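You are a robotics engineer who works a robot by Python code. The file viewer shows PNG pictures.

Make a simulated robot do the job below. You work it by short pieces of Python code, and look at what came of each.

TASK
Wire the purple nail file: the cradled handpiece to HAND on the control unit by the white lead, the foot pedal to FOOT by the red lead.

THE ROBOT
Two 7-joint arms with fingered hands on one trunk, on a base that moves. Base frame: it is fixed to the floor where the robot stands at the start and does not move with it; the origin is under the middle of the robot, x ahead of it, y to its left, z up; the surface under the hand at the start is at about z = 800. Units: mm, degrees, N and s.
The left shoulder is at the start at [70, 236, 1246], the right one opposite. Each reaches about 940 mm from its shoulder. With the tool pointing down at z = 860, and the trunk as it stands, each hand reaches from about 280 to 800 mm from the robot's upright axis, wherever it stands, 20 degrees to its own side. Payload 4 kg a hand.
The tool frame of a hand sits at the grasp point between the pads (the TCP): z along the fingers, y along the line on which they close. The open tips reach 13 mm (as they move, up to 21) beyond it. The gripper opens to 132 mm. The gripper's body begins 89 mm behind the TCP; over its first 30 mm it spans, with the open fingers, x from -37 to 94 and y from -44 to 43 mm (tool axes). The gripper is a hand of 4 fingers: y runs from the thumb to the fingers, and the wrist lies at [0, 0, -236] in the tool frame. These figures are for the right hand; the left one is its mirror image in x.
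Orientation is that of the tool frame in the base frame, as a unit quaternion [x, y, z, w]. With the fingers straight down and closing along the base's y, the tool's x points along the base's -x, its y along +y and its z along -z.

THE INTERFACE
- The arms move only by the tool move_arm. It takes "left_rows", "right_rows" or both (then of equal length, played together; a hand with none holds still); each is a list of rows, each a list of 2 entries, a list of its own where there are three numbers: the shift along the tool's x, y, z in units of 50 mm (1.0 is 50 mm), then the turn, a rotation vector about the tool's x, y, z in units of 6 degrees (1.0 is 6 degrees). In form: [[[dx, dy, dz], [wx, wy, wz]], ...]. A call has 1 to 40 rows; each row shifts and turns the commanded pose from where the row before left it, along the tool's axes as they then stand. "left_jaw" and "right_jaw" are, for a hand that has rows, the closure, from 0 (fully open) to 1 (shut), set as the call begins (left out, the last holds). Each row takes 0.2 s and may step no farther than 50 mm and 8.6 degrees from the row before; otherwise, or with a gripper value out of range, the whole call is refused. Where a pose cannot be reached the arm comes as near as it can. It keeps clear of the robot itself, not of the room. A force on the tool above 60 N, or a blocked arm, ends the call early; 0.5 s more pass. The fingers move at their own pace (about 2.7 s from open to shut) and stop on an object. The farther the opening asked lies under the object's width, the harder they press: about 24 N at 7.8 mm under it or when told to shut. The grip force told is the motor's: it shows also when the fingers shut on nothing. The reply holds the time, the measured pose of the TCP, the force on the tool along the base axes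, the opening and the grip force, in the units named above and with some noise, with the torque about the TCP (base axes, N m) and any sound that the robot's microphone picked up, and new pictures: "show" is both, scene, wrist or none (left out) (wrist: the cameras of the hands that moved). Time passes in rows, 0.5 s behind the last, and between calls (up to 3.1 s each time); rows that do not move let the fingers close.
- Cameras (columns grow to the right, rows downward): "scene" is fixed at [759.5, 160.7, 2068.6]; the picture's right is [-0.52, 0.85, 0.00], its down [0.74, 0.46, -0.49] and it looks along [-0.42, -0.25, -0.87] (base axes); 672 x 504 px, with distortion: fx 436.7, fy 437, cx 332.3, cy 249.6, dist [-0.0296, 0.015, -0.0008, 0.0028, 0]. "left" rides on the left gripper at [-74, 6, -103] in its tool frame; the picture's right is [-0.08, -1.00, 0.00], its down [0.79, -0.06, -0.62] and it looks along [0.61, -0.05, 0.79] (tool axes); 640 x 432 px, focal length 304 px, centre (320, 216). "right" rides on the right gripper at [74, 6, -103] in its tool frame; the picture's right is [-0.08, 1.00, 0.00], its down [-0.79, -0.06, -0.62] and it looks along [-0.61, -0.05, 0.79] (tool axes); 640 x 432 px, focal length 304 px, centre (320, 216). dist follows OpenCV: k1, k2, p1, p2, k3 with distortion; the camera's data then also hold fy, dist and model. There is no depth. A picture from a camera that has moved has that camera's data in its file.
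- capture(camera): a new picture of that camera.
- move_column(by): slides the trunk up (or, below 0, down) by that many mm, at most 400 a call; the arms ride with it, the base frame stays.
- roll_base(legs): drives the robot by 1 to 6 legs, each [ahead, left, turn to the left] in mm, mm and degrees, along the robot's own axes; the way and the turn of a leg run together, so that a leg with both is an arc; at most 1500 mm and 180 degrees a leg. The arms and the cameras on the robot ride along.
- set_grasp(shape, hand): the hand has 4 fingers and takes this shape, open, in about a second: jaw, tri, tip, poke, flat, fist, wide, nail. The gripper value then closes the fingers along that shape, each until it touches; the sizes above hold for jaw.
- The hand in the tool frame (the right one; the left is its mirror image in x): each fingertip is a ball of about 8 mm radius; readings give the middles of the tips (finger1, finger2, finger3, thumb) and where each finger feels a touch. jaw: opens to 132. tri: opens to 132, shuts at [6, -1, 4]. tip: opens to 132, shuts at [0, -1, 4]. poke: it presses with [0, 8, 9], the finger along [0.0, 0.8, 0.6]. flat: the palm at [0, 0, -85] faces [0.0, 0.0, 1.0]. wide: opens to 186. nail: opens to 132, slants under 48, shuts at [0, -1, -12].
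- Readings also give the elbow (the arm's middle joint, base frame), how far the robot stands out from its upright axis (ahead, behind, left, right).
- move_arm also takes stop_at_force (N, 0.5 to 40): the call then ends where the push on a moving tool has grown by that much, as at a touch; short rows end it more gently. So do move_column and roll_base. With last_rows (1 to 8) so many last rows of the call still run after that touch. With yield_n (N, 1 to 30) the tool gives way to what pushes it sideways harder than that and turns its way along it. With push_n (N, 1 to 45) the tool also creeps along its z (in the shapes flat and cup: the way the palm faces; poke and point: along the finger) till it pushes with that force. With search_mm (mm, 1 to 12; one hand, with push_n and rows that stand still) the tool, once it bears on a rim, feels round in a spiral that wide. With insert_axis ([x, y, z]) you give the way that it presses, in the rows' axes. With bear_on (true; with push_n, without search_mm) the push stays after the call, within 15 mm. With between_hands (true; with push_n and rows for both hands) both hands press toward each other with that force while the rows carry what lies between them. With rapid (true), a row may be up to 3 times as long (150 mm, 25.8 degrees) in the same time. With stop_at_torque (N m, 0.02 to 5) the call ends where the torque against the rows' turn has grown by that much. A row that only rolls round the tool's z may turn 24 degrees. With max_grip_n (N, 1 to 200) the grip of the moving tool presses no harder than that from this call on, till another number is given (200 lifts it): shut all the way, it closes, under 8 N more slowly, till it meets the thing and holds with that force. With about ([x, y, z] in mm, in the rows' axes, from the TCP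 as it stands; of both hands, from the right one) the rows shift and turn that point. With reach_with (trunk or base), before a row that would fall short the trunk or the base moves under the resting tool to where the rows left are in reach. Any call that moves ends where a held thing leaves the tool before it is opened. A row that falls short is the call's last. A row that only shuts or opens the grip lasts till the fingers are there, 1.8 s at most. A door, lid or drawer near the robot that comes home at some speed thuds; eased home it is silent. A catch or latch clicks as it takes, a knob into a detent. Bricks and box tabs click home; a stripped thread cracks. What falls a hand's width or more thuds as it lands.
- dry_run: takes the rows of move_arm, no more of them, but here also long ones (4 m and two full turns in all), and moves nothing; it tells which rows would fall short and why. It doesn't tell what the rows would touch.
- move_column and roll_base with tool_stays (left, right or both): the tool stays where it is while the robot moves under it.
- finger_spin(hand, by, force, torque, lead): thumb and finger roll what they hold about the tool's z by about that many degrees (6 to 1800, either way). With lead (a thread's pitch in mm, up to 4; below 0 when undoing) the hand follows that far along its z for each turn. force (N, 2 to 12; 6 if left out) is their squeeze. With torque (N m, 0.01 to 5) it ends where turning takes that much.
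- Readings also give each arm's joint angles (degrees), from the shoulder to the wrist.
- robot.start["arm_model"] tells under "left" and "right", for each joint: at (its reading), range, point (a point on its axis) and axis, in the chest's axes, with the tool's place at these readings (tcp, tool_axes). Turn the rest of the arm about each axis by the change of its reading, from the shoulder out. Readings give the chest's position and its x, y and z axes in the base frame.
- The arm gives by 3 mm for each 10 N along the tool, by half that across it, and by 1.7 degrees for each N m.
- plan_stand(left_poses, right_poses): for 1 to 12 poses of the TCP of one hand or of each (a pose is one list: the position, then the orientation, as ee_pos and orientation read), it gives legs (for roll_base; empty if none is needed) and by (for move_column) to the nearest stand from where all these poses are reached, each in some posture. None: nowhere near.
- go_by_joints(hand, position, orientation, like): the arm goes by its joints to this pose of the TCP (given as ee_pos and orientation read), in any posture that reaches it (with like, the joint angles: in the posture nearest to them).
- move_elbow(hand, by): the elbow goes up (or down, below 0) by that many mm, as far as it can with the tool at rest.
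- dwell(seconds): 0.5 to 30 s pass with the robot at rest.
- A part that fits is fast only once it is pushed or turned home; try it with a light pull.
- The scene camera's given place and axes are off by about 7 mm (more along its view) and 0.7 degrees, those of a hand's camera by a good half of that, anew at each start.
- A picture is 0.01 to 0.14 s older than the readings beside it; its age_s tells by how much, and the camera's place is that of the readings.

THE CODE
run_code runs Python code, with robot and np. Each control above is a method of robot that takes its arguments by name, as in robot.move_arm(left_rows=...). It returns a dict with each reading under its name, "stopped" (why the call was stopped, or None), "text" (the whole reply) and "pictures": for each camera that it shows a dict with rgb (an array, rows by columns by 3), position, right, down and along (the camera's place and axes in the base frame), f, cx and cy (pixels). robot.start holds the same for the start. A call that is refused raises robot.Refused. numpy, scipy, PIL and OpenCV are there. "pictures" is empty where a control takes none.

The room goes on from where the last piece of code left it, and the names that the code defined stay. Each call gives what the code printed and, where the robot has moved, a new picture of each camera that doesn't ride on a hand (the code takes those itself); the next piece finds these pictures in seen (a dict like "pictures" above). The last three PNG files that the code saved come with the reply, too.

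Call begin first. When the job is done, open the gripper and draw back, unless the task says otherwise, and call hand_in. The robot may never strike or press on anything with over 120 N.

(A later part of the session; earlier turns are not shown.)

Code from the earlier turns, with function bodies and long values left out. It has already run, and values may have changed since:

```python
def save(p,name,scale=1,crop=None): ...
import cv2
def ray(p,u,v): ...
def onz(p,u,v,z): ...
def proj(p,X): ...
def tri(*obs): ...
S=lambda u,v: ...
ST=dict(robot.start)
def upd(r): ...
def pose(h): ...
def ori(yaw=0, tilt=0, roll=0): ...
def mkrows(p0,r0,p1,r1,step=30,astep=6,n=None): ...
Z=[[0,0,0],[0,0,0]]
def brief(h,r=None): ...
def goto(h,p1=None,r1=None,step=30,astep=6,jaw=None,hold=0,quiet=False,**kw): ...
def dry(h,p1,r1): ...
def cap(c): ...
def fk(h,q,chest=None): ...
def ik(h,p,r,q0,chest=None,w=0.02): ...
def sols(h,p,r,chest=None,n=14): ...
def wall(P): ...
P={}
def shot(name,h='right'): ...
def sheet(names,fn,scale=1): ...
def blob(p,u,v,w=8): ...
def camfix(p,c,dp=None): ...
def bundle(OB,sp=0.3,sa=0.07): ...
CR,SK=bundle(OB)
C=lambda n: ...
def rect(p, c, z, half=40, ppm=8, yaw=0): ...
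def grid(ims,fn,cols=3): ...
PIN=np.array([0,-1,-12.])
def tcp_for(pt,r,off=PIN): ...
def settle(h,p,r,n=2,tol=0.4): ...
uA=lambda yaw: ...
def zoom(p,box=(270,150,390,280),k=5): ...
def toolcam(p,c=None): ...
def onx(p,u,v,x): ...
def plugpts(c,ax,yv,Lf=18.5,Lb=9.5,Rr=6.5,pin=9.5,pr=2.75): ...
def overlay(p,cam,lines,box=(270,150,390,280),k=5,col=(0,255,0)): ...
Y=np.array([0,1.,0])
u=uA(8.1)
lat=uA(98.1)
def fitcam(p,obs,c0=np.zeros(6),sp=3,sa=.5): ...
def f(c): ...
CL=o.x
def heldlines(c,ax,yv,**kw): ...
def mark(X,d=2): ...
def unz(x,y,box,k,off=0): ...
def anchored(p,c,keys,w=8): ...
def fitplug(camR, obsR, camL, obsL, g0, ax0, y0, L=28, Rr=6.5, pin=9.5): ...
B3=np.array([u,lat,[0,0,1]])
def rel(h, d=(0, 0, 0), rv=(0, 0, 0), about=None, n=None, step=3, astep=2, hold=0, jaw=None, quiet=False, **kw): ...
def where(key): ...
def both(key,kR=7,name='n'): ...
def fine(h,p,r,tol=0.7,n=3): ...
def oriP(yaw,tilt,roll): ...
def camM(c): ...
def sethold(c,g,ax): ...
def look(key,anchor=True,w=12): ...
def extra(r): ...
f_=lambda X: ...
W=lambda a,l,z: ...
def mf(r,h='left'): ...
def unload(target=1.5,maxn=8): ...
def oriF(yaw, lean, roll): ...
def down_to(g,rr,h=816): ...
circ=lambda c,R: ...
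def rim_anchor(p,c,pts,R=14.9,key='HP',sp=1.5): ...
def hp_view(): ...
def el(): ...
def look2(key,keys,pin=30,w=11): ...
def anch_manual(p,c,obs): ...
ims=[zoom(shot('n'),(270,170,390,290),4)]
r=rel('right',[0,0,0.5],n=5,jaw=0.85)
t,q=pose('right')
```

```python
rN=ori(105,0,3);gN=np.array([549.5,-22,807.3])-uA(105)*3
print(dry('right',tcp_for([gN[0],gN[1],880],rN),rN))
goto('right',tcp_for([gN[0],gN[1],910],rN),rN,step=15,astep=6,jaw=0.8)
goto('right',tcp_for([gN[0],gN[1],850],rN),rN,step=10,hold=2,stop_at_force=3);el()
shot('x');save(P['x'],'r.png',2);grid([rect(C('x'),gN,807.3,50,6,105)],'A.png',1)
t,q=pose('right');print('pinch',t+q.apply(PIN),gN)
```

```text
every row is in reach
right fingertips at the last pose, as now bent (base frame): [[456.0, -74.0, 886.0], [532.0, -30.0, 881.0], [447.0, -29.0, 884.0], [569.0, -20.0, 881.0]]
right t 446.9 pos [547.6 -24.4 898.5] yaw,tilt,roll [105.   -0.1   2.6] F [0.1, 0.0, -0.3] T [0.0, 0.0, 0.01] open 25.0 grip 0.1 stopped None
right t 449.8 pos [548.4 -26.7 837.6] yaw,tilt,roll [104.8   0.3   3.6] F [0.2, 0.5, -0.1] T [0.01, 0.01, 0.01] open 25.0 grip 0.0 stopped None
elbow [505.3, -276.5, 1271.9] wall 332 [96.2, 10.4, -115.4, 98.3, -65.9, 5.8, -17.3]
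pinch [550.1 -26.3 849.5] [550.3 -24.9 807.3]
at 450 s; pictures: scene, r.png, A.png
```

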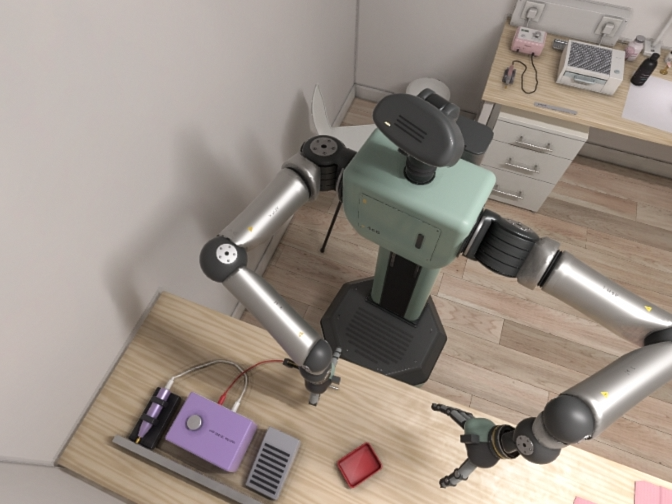

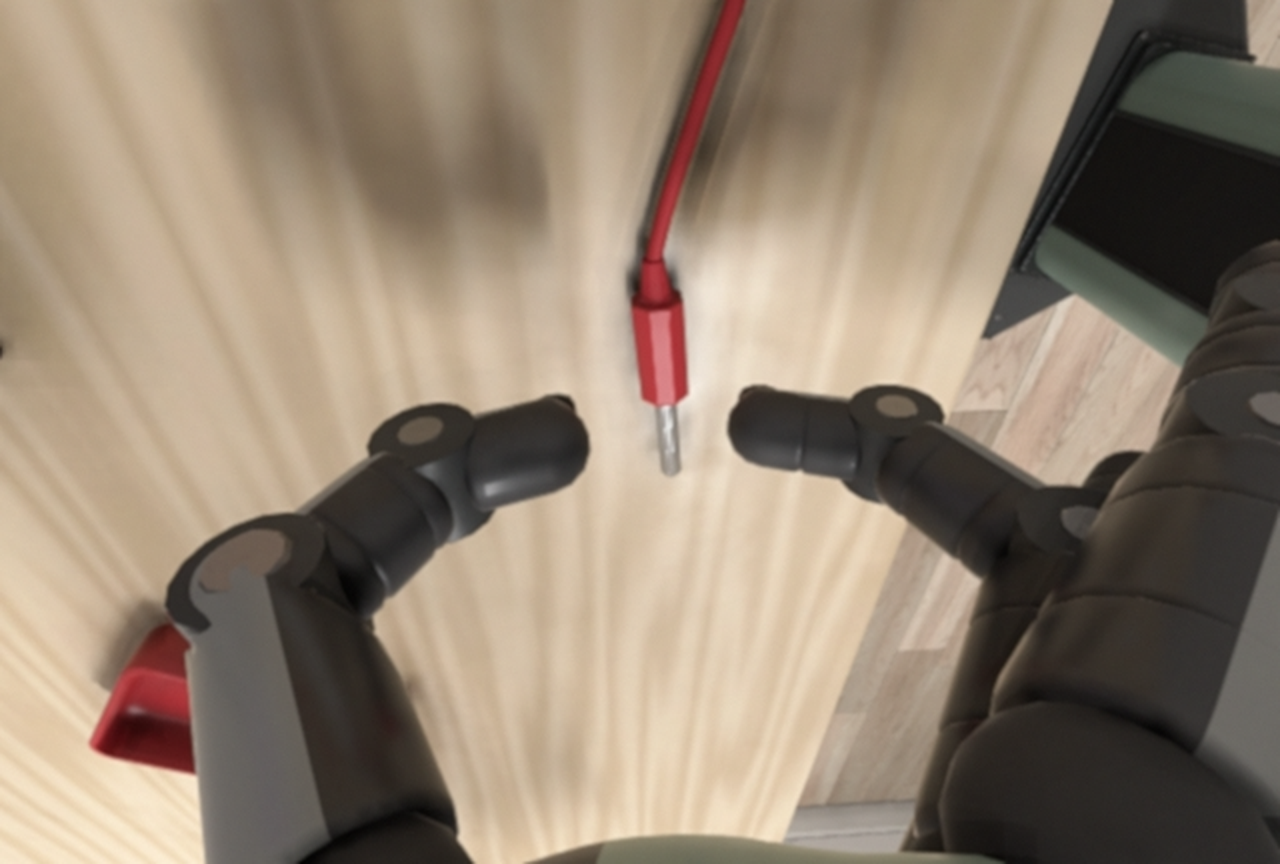

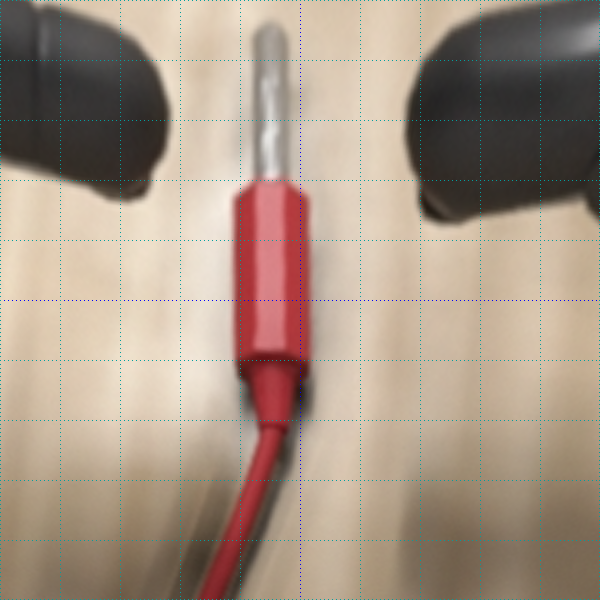

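```python
gN2=gN+uA(195)*4.9-uA(105)*2.2
rN=ori(105.5,0,3)
goto('right',tcp_for([gN2[0],gN2[1],832],rN),rN,step=6,stop_at_force=3)
down_to(gN2,rN)
shot('x');grid([zoom(P['x'],(250,140,410,320),5)],'A.png',1)
```

```text
right t 451.8 pos [543.6 -27.9 821.2] yaw,tilt,roll [105.8  -0.2   2.6] F [1.1, 0.6, -0.5] T [-0.03, -0.01, -0.01] open 25.0 grip 0.0 stopped None
right t 453.1 pos [546.5 -30.  804.5] yaw,tilt,roll [105.4   0.    3.3] F [0.0, -0.2, 0.3] T [0.0, -0.01, 0.0] open 25.0 grip 0.0 stopped None
right t 455.4 pos [547.5 -28.2 798.2] yaw,tilt,roll [105.2   0.    3.2] F [0.3, -0.1, 1.4] T [0.01, 0.01, -0.06] open 26.1 grip 0.1 stopped stopped in row 9 (right hand): the force on the tool changed by as much as was asked; the commanded pose now lies on the row's line, as far along as the tool got
[None, None, None, [0.1, -22.9, -3.4]]
right t 456.3 pos [547.1 -28.3 798.4] yaw,tilt,roll [105.2   0.    3.2] F [0.7, -0.2, 2.5] T [0.01, -0.05, 0.01] open 26.3 grip 0.1 stopped None
[None, None, None, [-0.8, -22.5, -3.8]]
pinch [548.7 -27.9 810.3] [546.1 -28.3 807.3]
at 456 s; pictures: scene, A.png
```

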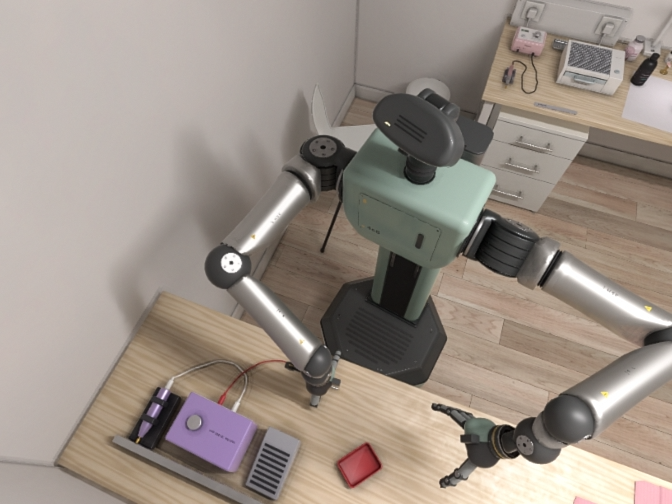

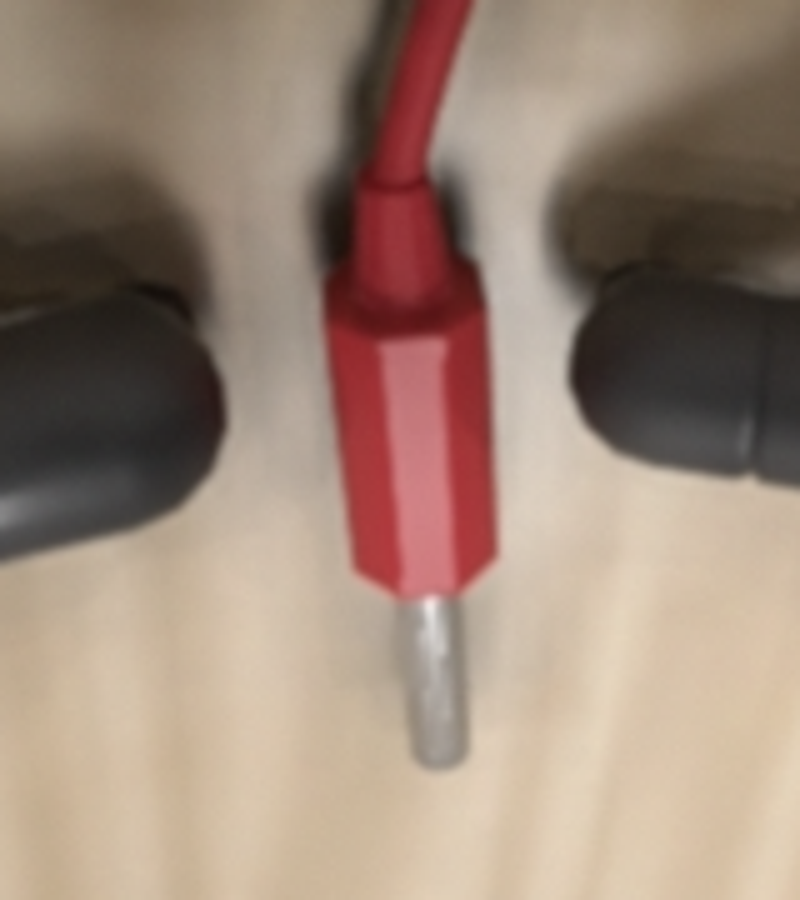

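```python
rel('right',uA(195)*1.5+[0,0,0.3],n=2)
r=upd(robot.move_arm(right_rows=[Z]*4,push_n=3));brief('right')
r=upd(robot.move_arm(right_rows=[Z]*6,right_jaw=1.0,push_n=3,max_grip_n=5));brief('right');print(ST['right_fingertips'],r.get('right_touch'))
ims=[zoom(shot('u2'),(270,140,390,300),4)]
rel('right',[0,0,28],step=6,hold=1);ims.append(zoom(shot('u3'),(270,140,390,300),4))
for g_ in (10,17):
    r=upd(robot.move_arm(right_rows=[Z]*4,right_jaw=1.0,max_grip_n=g_));brief('right');print(ST['right_fingertips'],r.get('right_touch'))
ims.append(zoom(shot('u4'),(270,140,390,300),4))
grid(ims,'A.png',3)
```

```text
right t 456.9 pos [547.7 -28.5 798.5] yaw,tilt,roll [105.4   0.1   3.1] F [1.7, -0.1, 3.4] T [0.04, -0.07, 0.03] open 26.4 grip 0.2 stopped None
right t 457.9 pos [543.2 -28.6 798.7] yaw,tilt,roll [105.3  -0.1   3.1] F [0.2, 1.0, 1.1] T [0.04, -0.02, 0.01] open 26.4 grip 0.1 stopped None
right t 461.0 pos [543.8 -30.4 797.5] yaw,tilt,roll [105.4  -0.    4. ] F [-2.3, 0.1, 4.5] T [-0.08, 0.35, -0.04] open 8.7 grip 5.4 stopped None
[[22.7, 87.5, -2.0], [0.3, 10.9, -10.4], [-23.2, 88.8, -1.7], [0.4, -16.0, -13.9]] [[23.2, 89.0, 4.1], [-0.5, 5.4, -10.7], [-22.9, 86.1, 4.5], [0.5, -8.8, -12.3]]
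right t 463.0 pos [544.3 -29.6 824.6] yaw,tilt,roll [105.4   0.1   3.3] F [-0.3, 0.1, 0.6] T [-0.04, 0.0, 0.01] open 8.7 grip 5.2 stopped None
right t 463.9 pos [544.5 -29.9 825.5] yaw,tilt,roll [105.2   0.3   3.2] F [0.1, 0.2, -0.6] T [0.04, 0.01, -0.02] open 7.5 grip 9.8 stopped None
[[23.2, 77.4, 4.1], [-0.7, 9.5, -11.0], [-22.7, 78.7, 3.4], [0.6, -15.1, -13.1]] [None, [-0.5, 5.3, -10.9], None, [-0.3, -7.7, -12.1]]
right t 464.8 pos [544.4 -29.9 825.5] yaw,tilt,roll [105.2   0.3   3.2] F [-0.1, -0.2, -0.5] T [-0.01, -0.01, -0.01] open 6.7 grip 17.0 stopped None
[[23.6, 77.5, 3.7], [-0.7, 9.5, -11.0], [-23.2, 78.3, 4.3], [0.6, -15.1, -13.1]] [None, [-0.6, 4.8, -10.9], None, [-0.2, -8.0, -12.2]]
at 465 s; pictures: scene, A.png
```

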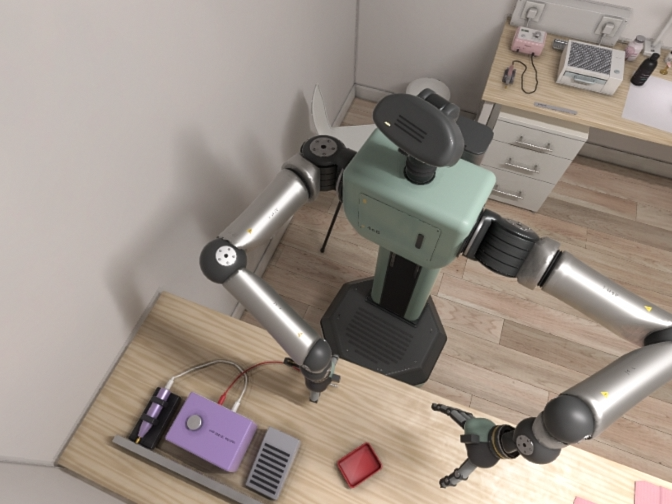

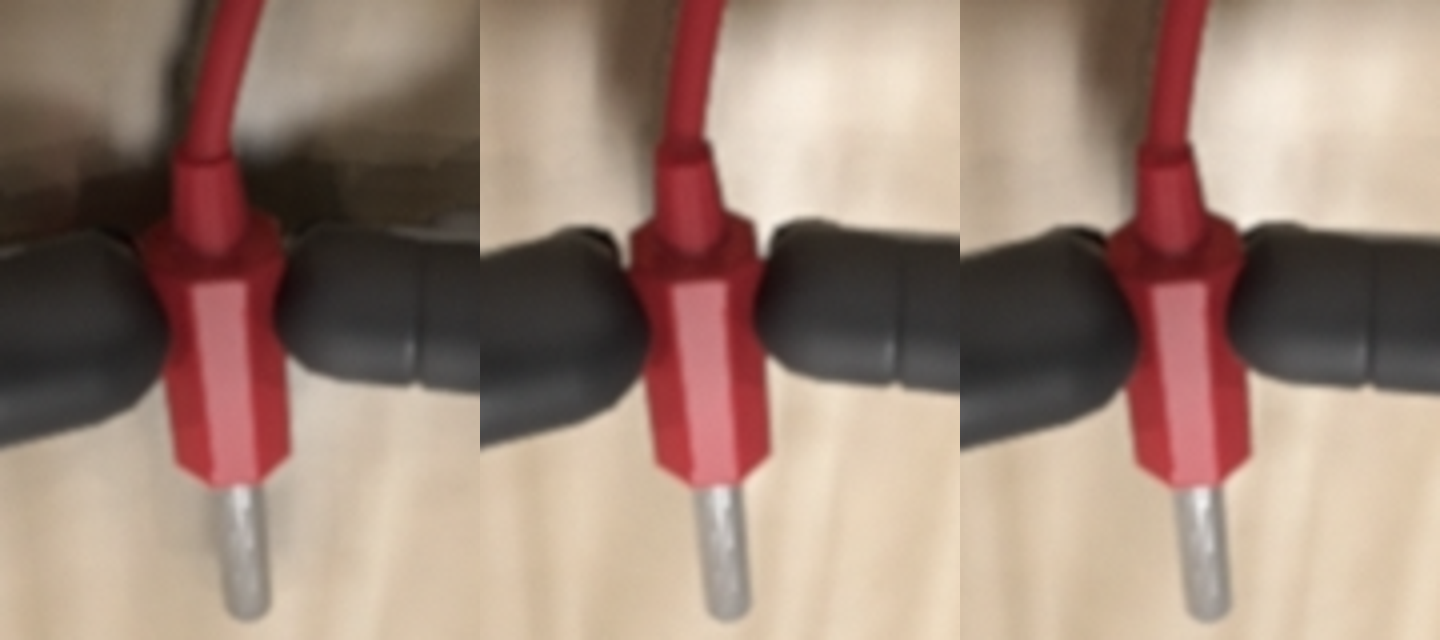

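```python
AX=np.array([-1.,0,0]);GS=np.array([-18.5,-2.0,-9.])
rel('right',[0,0,22],step=8)
rm=ori(55,0,3);goto('right',tcp_for([610,-25,858],rm,GS),rm,step=8,astep=4,stop_at_force=4)
rP=ori(8.1,0,3);goto('right',tcp_for(SK['PED']-u*62+[0,0,10],rP,GS),rP,step=8,astep=4,stop_at_force=4)
goto('right',tcp_for(SK['PED']-u*44,rP,GS),rP,step=5,hold=1,stop_at_force=3);where('PED')
goto('left',[630,210,960],ori(100,-28),step=20)
goto('left',[640,130,905],ori(100,-28),step=15,hold=2,stop_at_force=5)
both('PED');save(P['Ln'],'l.png',2);save(P['n'],'r.png',2)
```

```text
right t 465.8 pos [542.9 -30.4 845.5] yaw,tilt,roll [105.2   0.3   3. ] F [-0.1, 0.4, 0.1] T [0.0, 0.01, -0.03] open 6.7 grip 16.6 stopped None
right t 468.9 pos [600.6 -38.1 849.5] yaw,tilt,roll [55.2 -0.1  3. ] F [0.3, -0.7, -0.1] T [0.02, -0.02, -0.03] open 6.7 grip 16.9 stopped None
right t 471.6 pos [629.9 -47.1 843. ] yaw,tilt,roll [ 8.3 -0.1  2.9] F [-0.3, -0.4, -0.2] T [0.03, 0.04, -0.02] open 6.7 grip 16.8 stopped None
right t 473.0 pos [650.1 -43.7 830.8] yaw,tilt,roll [7.8 0.1 3. ] F [0.1, 0.5, 0.5] T [-0.01, -0.03, 0.01] open 6.5 grip 16.8 stopped None
shoulder rel PED [-43.7  -0.6  -0.8] axis [1.0, -0.005, 0.002]
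left t 475.7 pos [630.6 209.  960.9] yaw,tilt,roll [ 99.8 -28.4  -0.1] F [-0.1, 0.6, -0.8] T [0.0, 0.0, 0.01] open 131.1 grip 0.0 stopped None
left t 480.3 pos [639.1 130.1 905. ] yaw,tilt,roll [ 99.9 -27.8   0.2] F [0.4, 0.4, 0.0] T [-0.03, 0.01, 0.02] open 131.1 grip 0.1 stopped None
boxL (np.int64(280), np.int64(175), np.int64(400), np.int64(295))
at 480 s; pictures: scene, B.png, l.png, r.png
```

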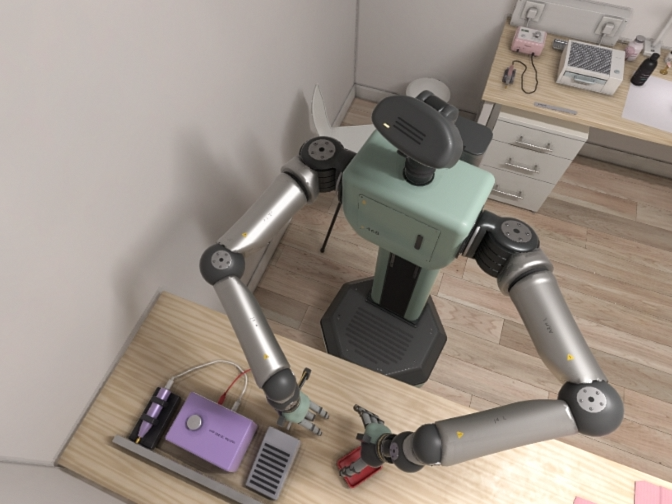

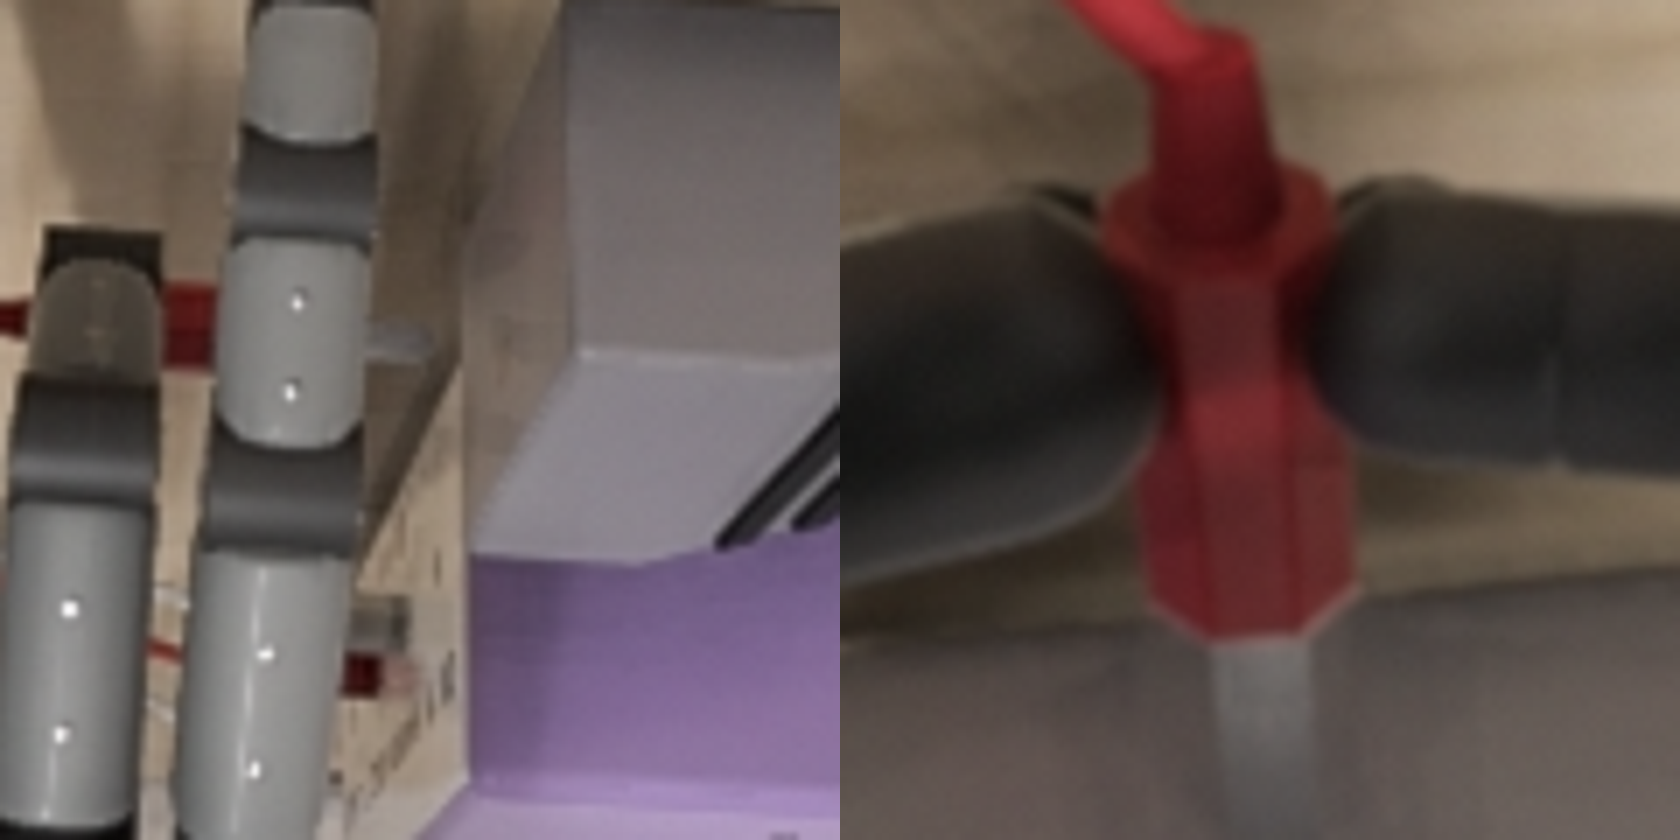

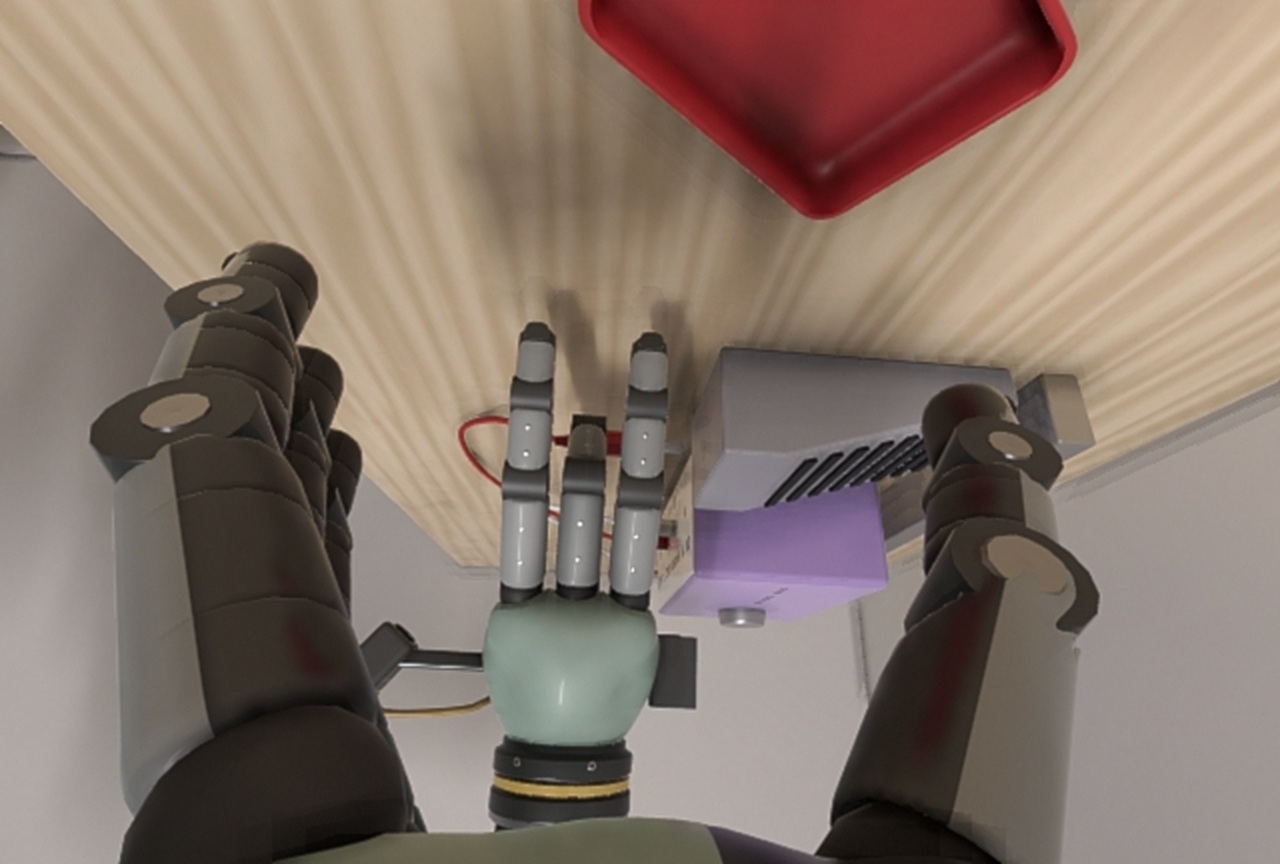

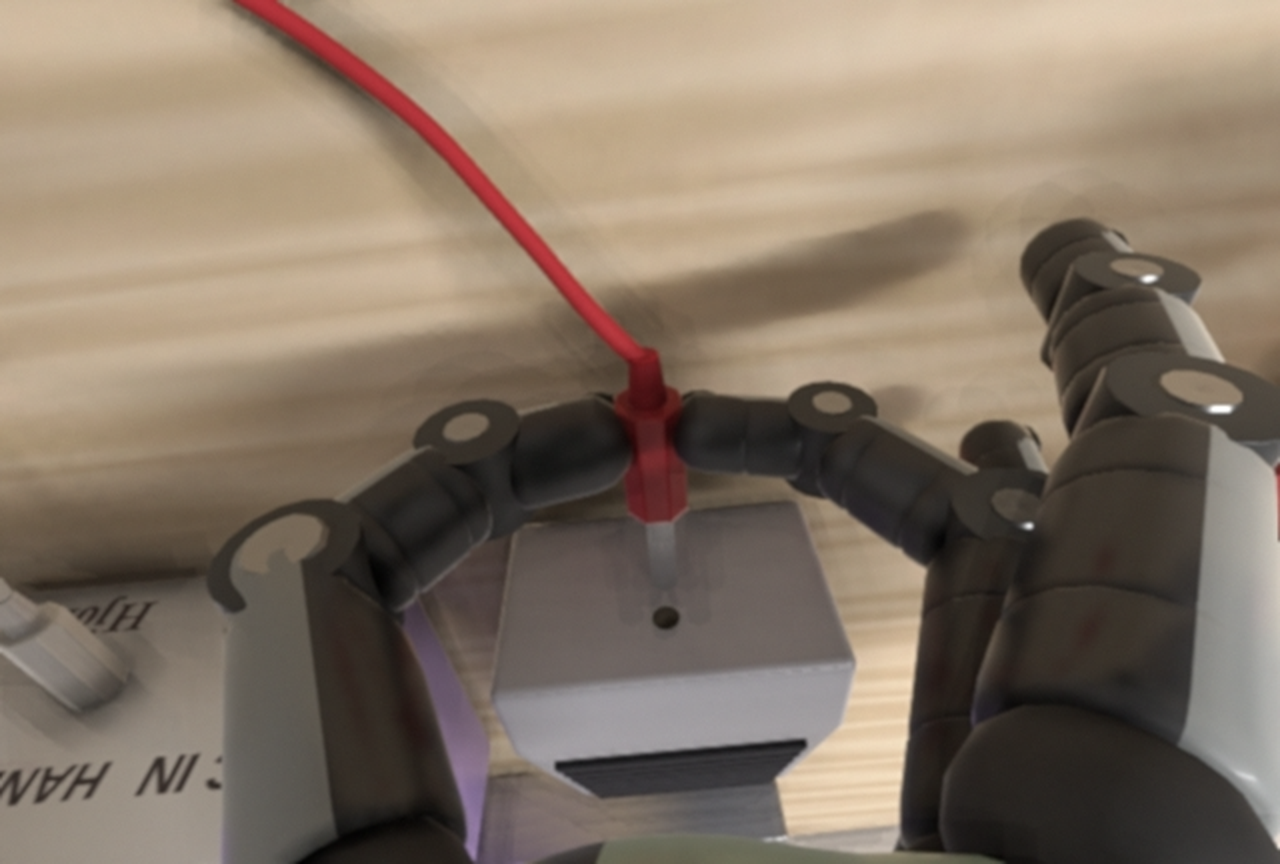

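```python
bR=(270,170);bL=(280,175)
oR={k:unz(*v,bR,7,840) for k,v in dict(b0=(1338,232),b1=(1275,278),b2=(1172,283),b3=(1102,245),b4=(1104,205),b7=(1334,190),f0=(1360,590),f1=(1300,634),f2=(1208,640),f3=(1146,600)).items()}
cR=anchored(P['n'],CR,['PED'],9)
cL=camfix(P['Ln'],CL)
t,r=pose('right')
Ls=plugpts(t+r.apply(GS),r.apply(AX),r.apply(Y),Lf=0,Lb=27.5,Rr=6.3,pin=27,pr=3.15)+mark(SK['PED'])
def enh(im):
    g=im.astype(float);lo,hi=np.percentile(g,[2,98]);return np.clip((g-lo)/(hi-lo)*255,0,255).astype('uint8')
grid([enh(zoom(P['Ln'],(325,205,375,245),16)),overlay(P['Ln'],cL,Ls,(325,205,375,245),16),enh(zoom(P['n'],(305,275,355,315),16)),overlay(P['n'],cR,Ls,(305,275,355,315),16)],'A.png',2)
```

```text
anchor res [0.02, 0.02] [0.26, 0.24, -0.08, -0.02, 0.02, -0.01]
at 480 s; pictures: A.png
```

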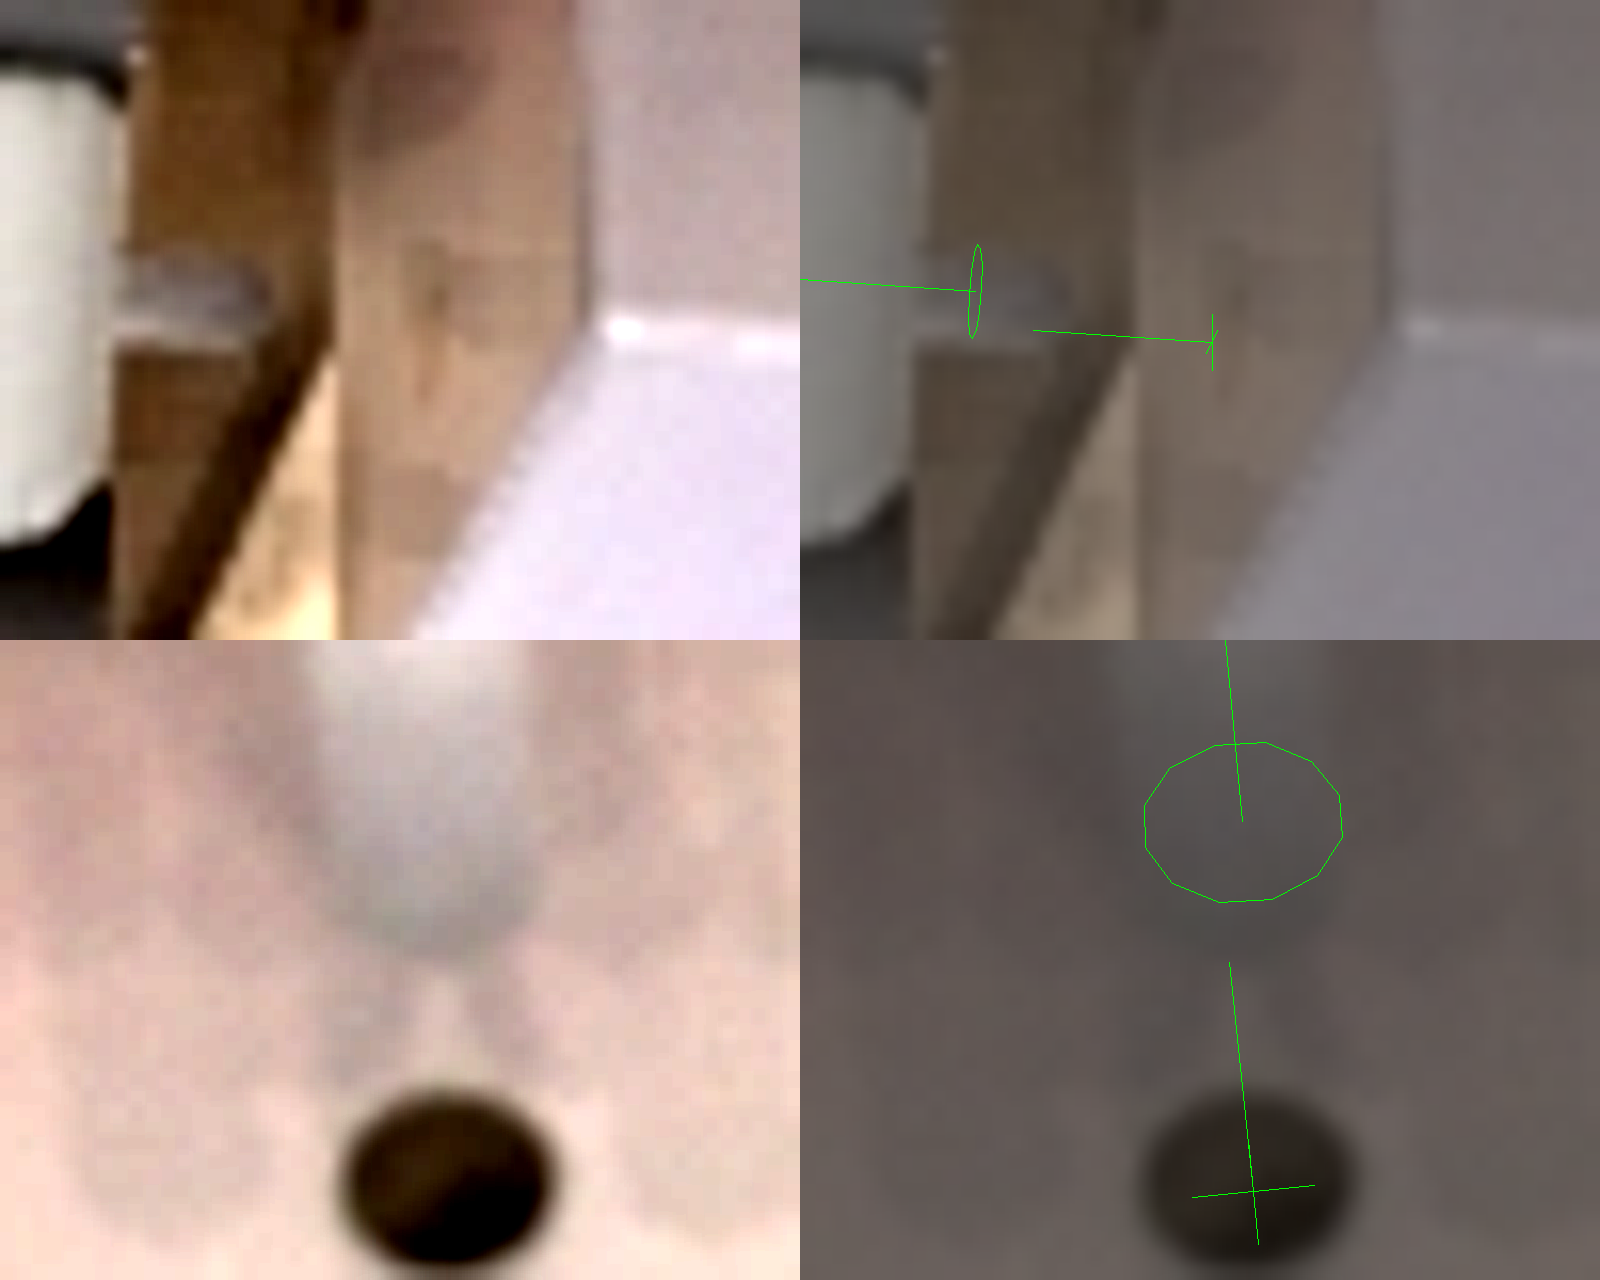

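```python
cL=anch_manual(P['Ln'],CL,[(SK['PED'],unz(428,342,(325,205),16))])
oR['t']=unz(431,858-640,(305,275),16)
oL={'t':unz(228,302,(325,205),16),'f':unz(232,329,(280,175),7)}
g,ax,y,z=fitplug(cR,oR,cL,oL,t+r.apply(GS),r.apply(AX),r.apply(Y),pin=26.9,Rr=6.3,L=27.5)
e=B3@(g+30*ax-SK['PED']);a=B3@ax
print('tip',e,'axis',np.round(a,3).tolist(),'tool',r.inv().apply(g-t))
GS=r.inv().apply(g-t);AX=r.inv().apply(ax);TIP=GS+30*AX
assert abs(e[1])<3 and abs(e[2])<3.5 and abs(a[1])<.06 and abs(a[2])<.06
rel('right',u*6-lat*e[1]-[0,0,e[2]],np.array([0,0,-np.degrees(a[1])])+lat*np.degrees(a[2]),about=TIP,astep=1,hold=2,stop_at_force=3);where('PED')
shot('n');shot('Ln','left')
grid([enh(zoom(P['Ln'],(325,205,375,245),16)),enh(zoom(P['n'],(305,275,355,315),16))],'A.png',2)
```

```text
anchor res [-0.07, -0.0] [-0.63, -0.01, 0.06, 0.0, -0.06, 0.0]
fit [2.21, 0.0, -0.04, -0.52, -0.79, -0.3, 26.91, 6.5] sd [0.24, 0.1, 0.25, 0.77, 0.55, 0.22, 0.25, 0.08] rms 1.0
tip [-10.8   0.4  -1.9] axis [1.0, -0.01, 0.014] tool [-20.7  -2.3  -9. ]
right t 481.4 pos [655.8 -42.6 833. ] yaw,tilt,roll [ 8.3 -0.4  2.9] F [-0.1, 0.8, -0.1] T [-0.01, 0.01, 0.03] open 6.5 grip 17.0 stopped None
shoulder rel PED [-35.6  -0.4   1.2] axis [1.0, -0.002, 0.006]
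at 481 s; pictures: scene, A.png
```

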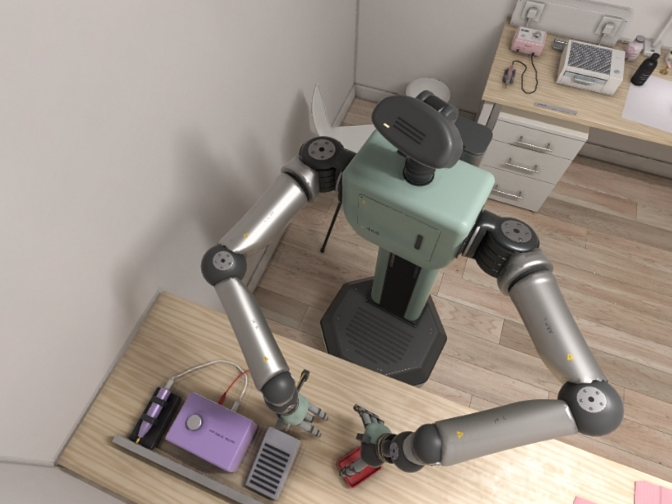

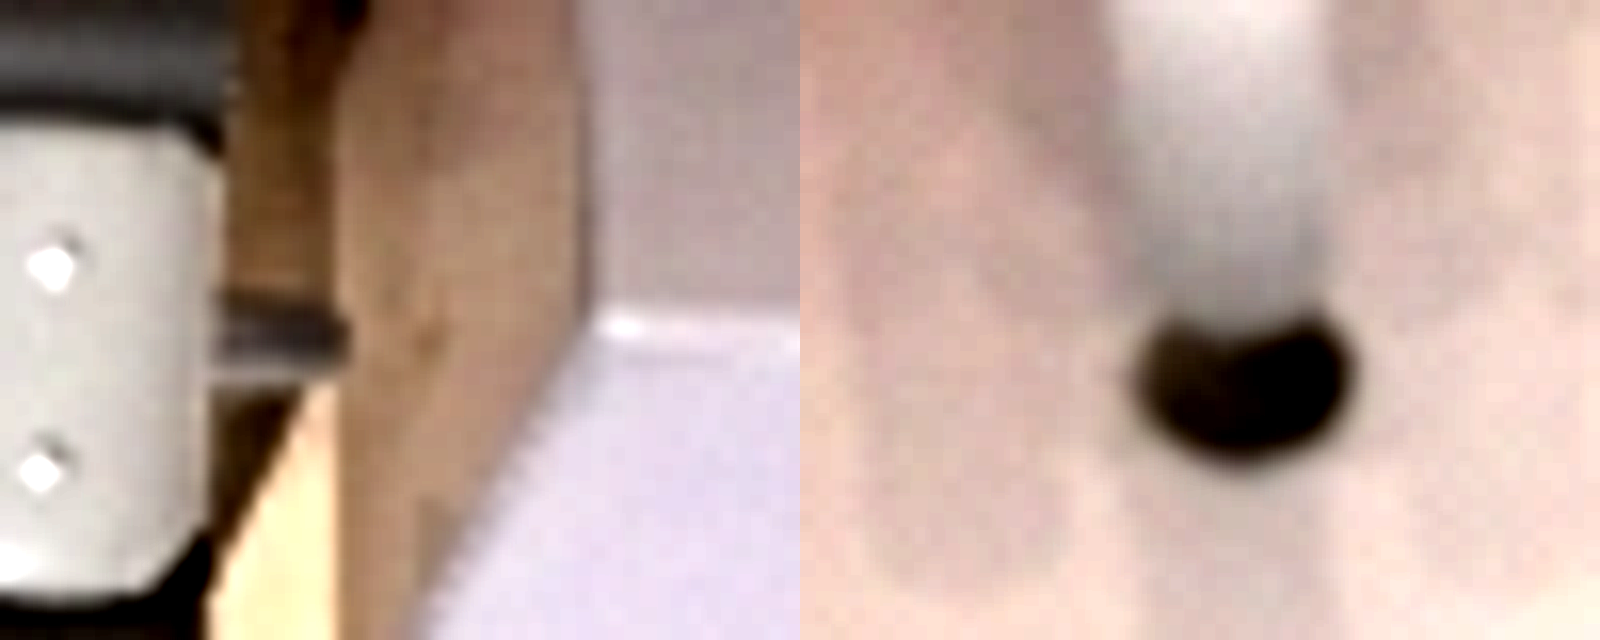

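```python
r=rel('right',u*22+[0,0,-0.3],step=1.1,hold=3,stop_at_force=3);where('PED');extra(r)
ims=[zoom(shot('n'),(270,190,400,320),3)];imsL=[cap('left')['rgb'][140:290,300:600]]
for i in range(3):
    r=rel('right',u*3.5,step=0.8,hold=3,quiet=True);where('PED');extra(r);print(ST['right_torque'],ST['right_gripper_force'],ST['stopped'])
    ims.append(zoom(shot('n'),(270,190,400,320),3));imsL.append(cap('left')['rgb'][140:290,300:600])
    if 'heard' in r['text'] or r['stopped'] or r['right_mean force'][0]<-13: break
grid(ims,'A.png',4);grid([cv2.resize(m,None,fx=2.5,fy=2.5) for m in imsL],'B.png',2)
```

```text
right t 485.3 pos [670.8 -39.7 833.7] yaw,tilt,roll [ 8.3 -0.4  2.9] F [-1.3, -1.2, 0.1] T [-0.02, -0.03, -0.01] open 6.4 grip 16.6 stopped stopped in row 17 (right hand): the force on the tool changed by as much as was asked; the commanded pose now lies on the row's line, as far along as the tool got
shoulder rel PED [-20.4   0.3   1.9] axis [1.0, -0.002, 0.006]
['right_touch: [-, [0.1, 5.6, -10.5], -, [-0.1, -7.6, -11.5]]']
shoulder rel PED [-19.7  -1.4   1. ] axis [1.0, -0.002, 0.006]
['right_mean force: [-5.98, -1.02, -0.36]', 'right_touch: [-, [0.7, 5.1, -10.6], -, [0.6, -8.4, -11.6]]']
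[0.01, -0.05, -0.01] 16.8 None
shoulder rel PED [-15.5  -0.5   1.3] axis [1.0, -0.002, 0.006]
['right_mean force: [-6.06, -1.3, -0.65]', 'right_touch: [-, [0.3, 5.2, -10.7], -, [-0.3, -8.3, -12.5]]']
[0.01, -0.08, -0.08] 17.4 None
shoulder rel PED [-12.4   0.9   0.9] axis [1.0, -0.002, 0.008]
['right_mean force: [-4.03, -1.05, -0.39]', 'right_touch: [-, [-0.3, 4.7, -11.3], -, [-0.4, -8.0, -11.5]]']
[0.02, -0.08, -0.05] 16.9 None
at 490 s; pictures: scene, A.png, B.png
```

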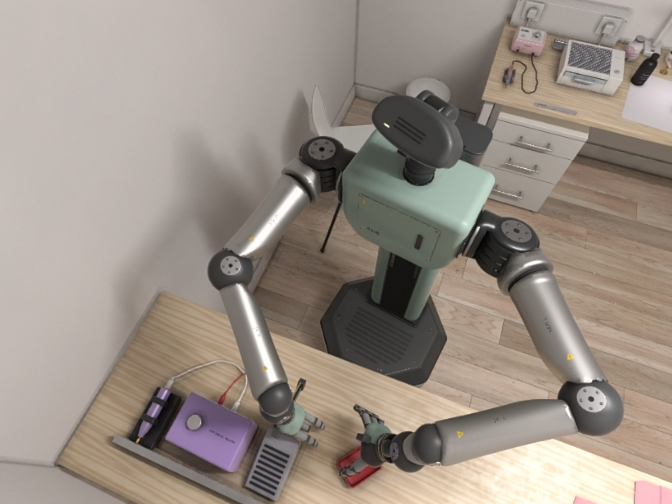

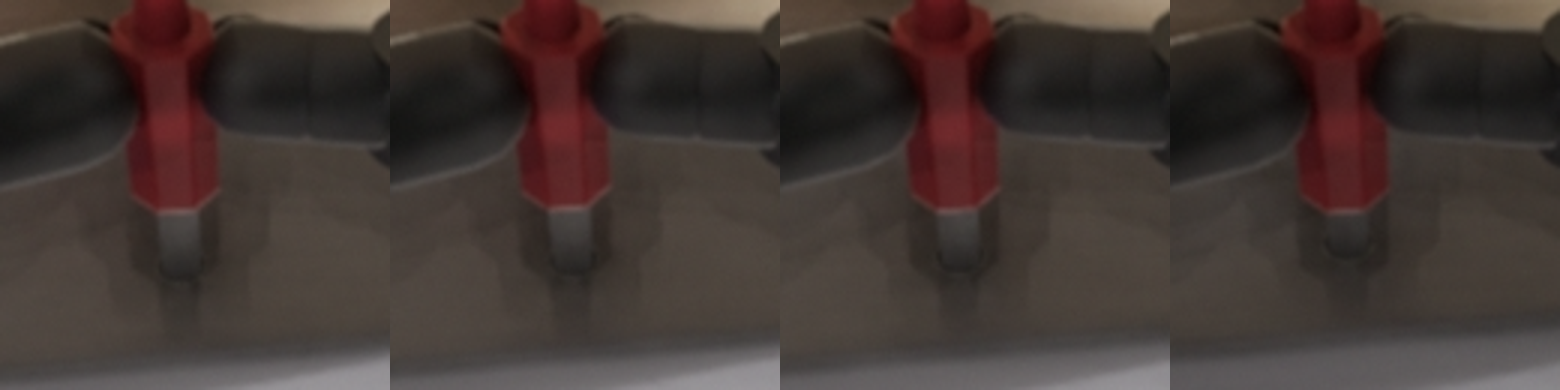

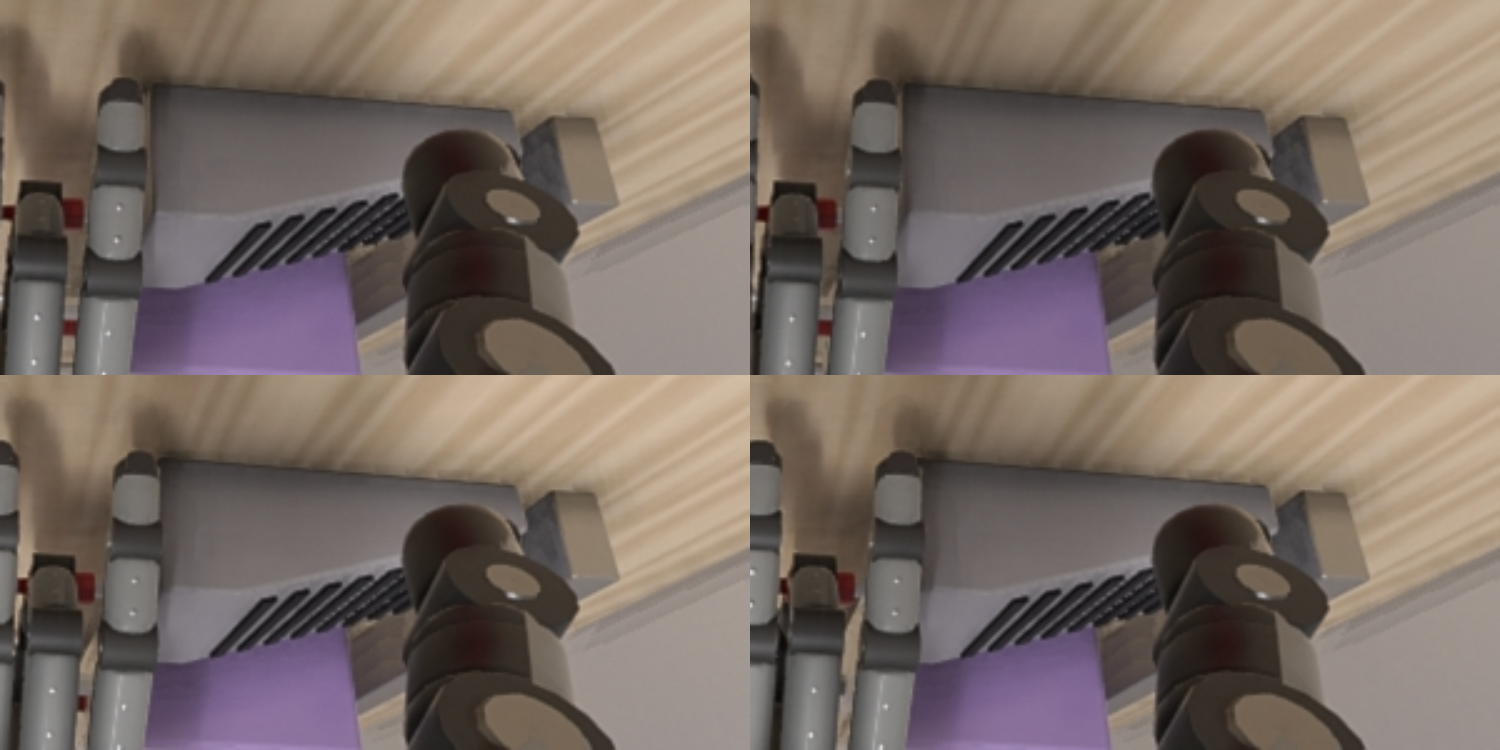

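```python
ims=[];imsL=[]
for i in range(8):
    r=rel('right',u*3.5,step=0.8,hold=3,quiet=True,jaw=1.0,max_grip_n=22);where('PED');extra(r);print(ST['right_torque'],ST['right_gripper_force'],ST['stopped'])
    ims.append(zoom(shot('n'),(270,190,400,320),3));imsL.append(cap('left')['rgb'][140:290,300:600])
    if 'heard' in r['text'] or r['stopped'] or r['right_mean force'][0]<-14: break
grid(ims,'A.png',4);grid([cv2.resize(m,None,fx=2,fy=2) for m in imsL],'B.png',3)
```

```text
shoulder rel PED [-7.7 -0.9  1.5] axis [1.0, -0.002, 0.006]
['right_mean force: [-4.98, -0.52, -1.46]', 'right_touch: [-, [-0.3, 4.6, -10.7], -, [0.0, -8.4, -10.9]]']
[0.01, -0.06, 0.0] 22.1 None
shoulder rel PED [-4.8  0.4  1.1] axis [1.0, -0.002, 0.006]
['right_mean force: [-3.16, -0.86, -2.0]', 'right_touch: [-, [0.1, 4.7, -11.2], -, [-0.1, -8.0, -11.0]]']
[-0.01, -0.03, 0.02] 22.1 None
shoulder rel PED [ 0.4 -1.6  1. ] axis [1.0, -0.002, 0.006]
['right_mean force: [-3.1, -0.46, -2.16]', 'right_touch: [-, [0.4, 4.6, -11.0], -, [0.0, -8.2, -11.3]]']
[0.0, -0.04, -0.02] 22.1 None
shoulder rel PED [ 3.7 -1.5  0.9] axis [1.0, -0.002, 0.008]
['right_mean force: [-4.44, -0.6, -1.38]', 'right_touch: [-, [-0.2, 4.4, -10.8], -, [0.0, -8.0, -10.9]]']
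[0.01, -0.06, -0.02] 22.2 None
shoulder rel PED [ 5.3 -0.5  0.6] axis [1.0, -0.002, 0.004]
['right_mean force: [-5.82, -1.36, -0.3]', 'right_touch: [-, [0.4, 5.1, -11.3], -, [0.2, -7.9, -10.8]]']
[0.05, -0.03, -0.02] 21.8 None
shoulder rel PED [ 6.2 -0.2  0.7] axis [1.0, -0.002, 0.004]
['right_mean force: [-10.16, -2.69, 0.22]', 'right_touch: [-, [0.1, 5.0, -10.9], -, [-0.1, -7.6, -10.7]]']
[0.0, -0.12, 0.0] 22.8 None
shoulder rel PED [12.3 -0.2  1. ] axis [1.0, -0.002, 0.006]
['right_mean force: [-9.09, -2.12, 0.49]', 'right_touch: [-, [0.4, 5.0, -10.7], -, [-0.3, -7.5, -10.3]]']
[0.02, -0.12, -0.03] 21.9 None
shoulder rel PED [14.2 -2.   0.9] axis [1.0, -0.004, 0.004]
['right_mean force: [-10.28, -4.63, -0.94]', 'right_touch: [-, [0.2, 5.0, -10.6], -, [0.1, -8.6, -9.7]]']
[0.06, -0.04, 0.01] 22.2 None
at 504 s; pictures: scene, A.png, B.png
```

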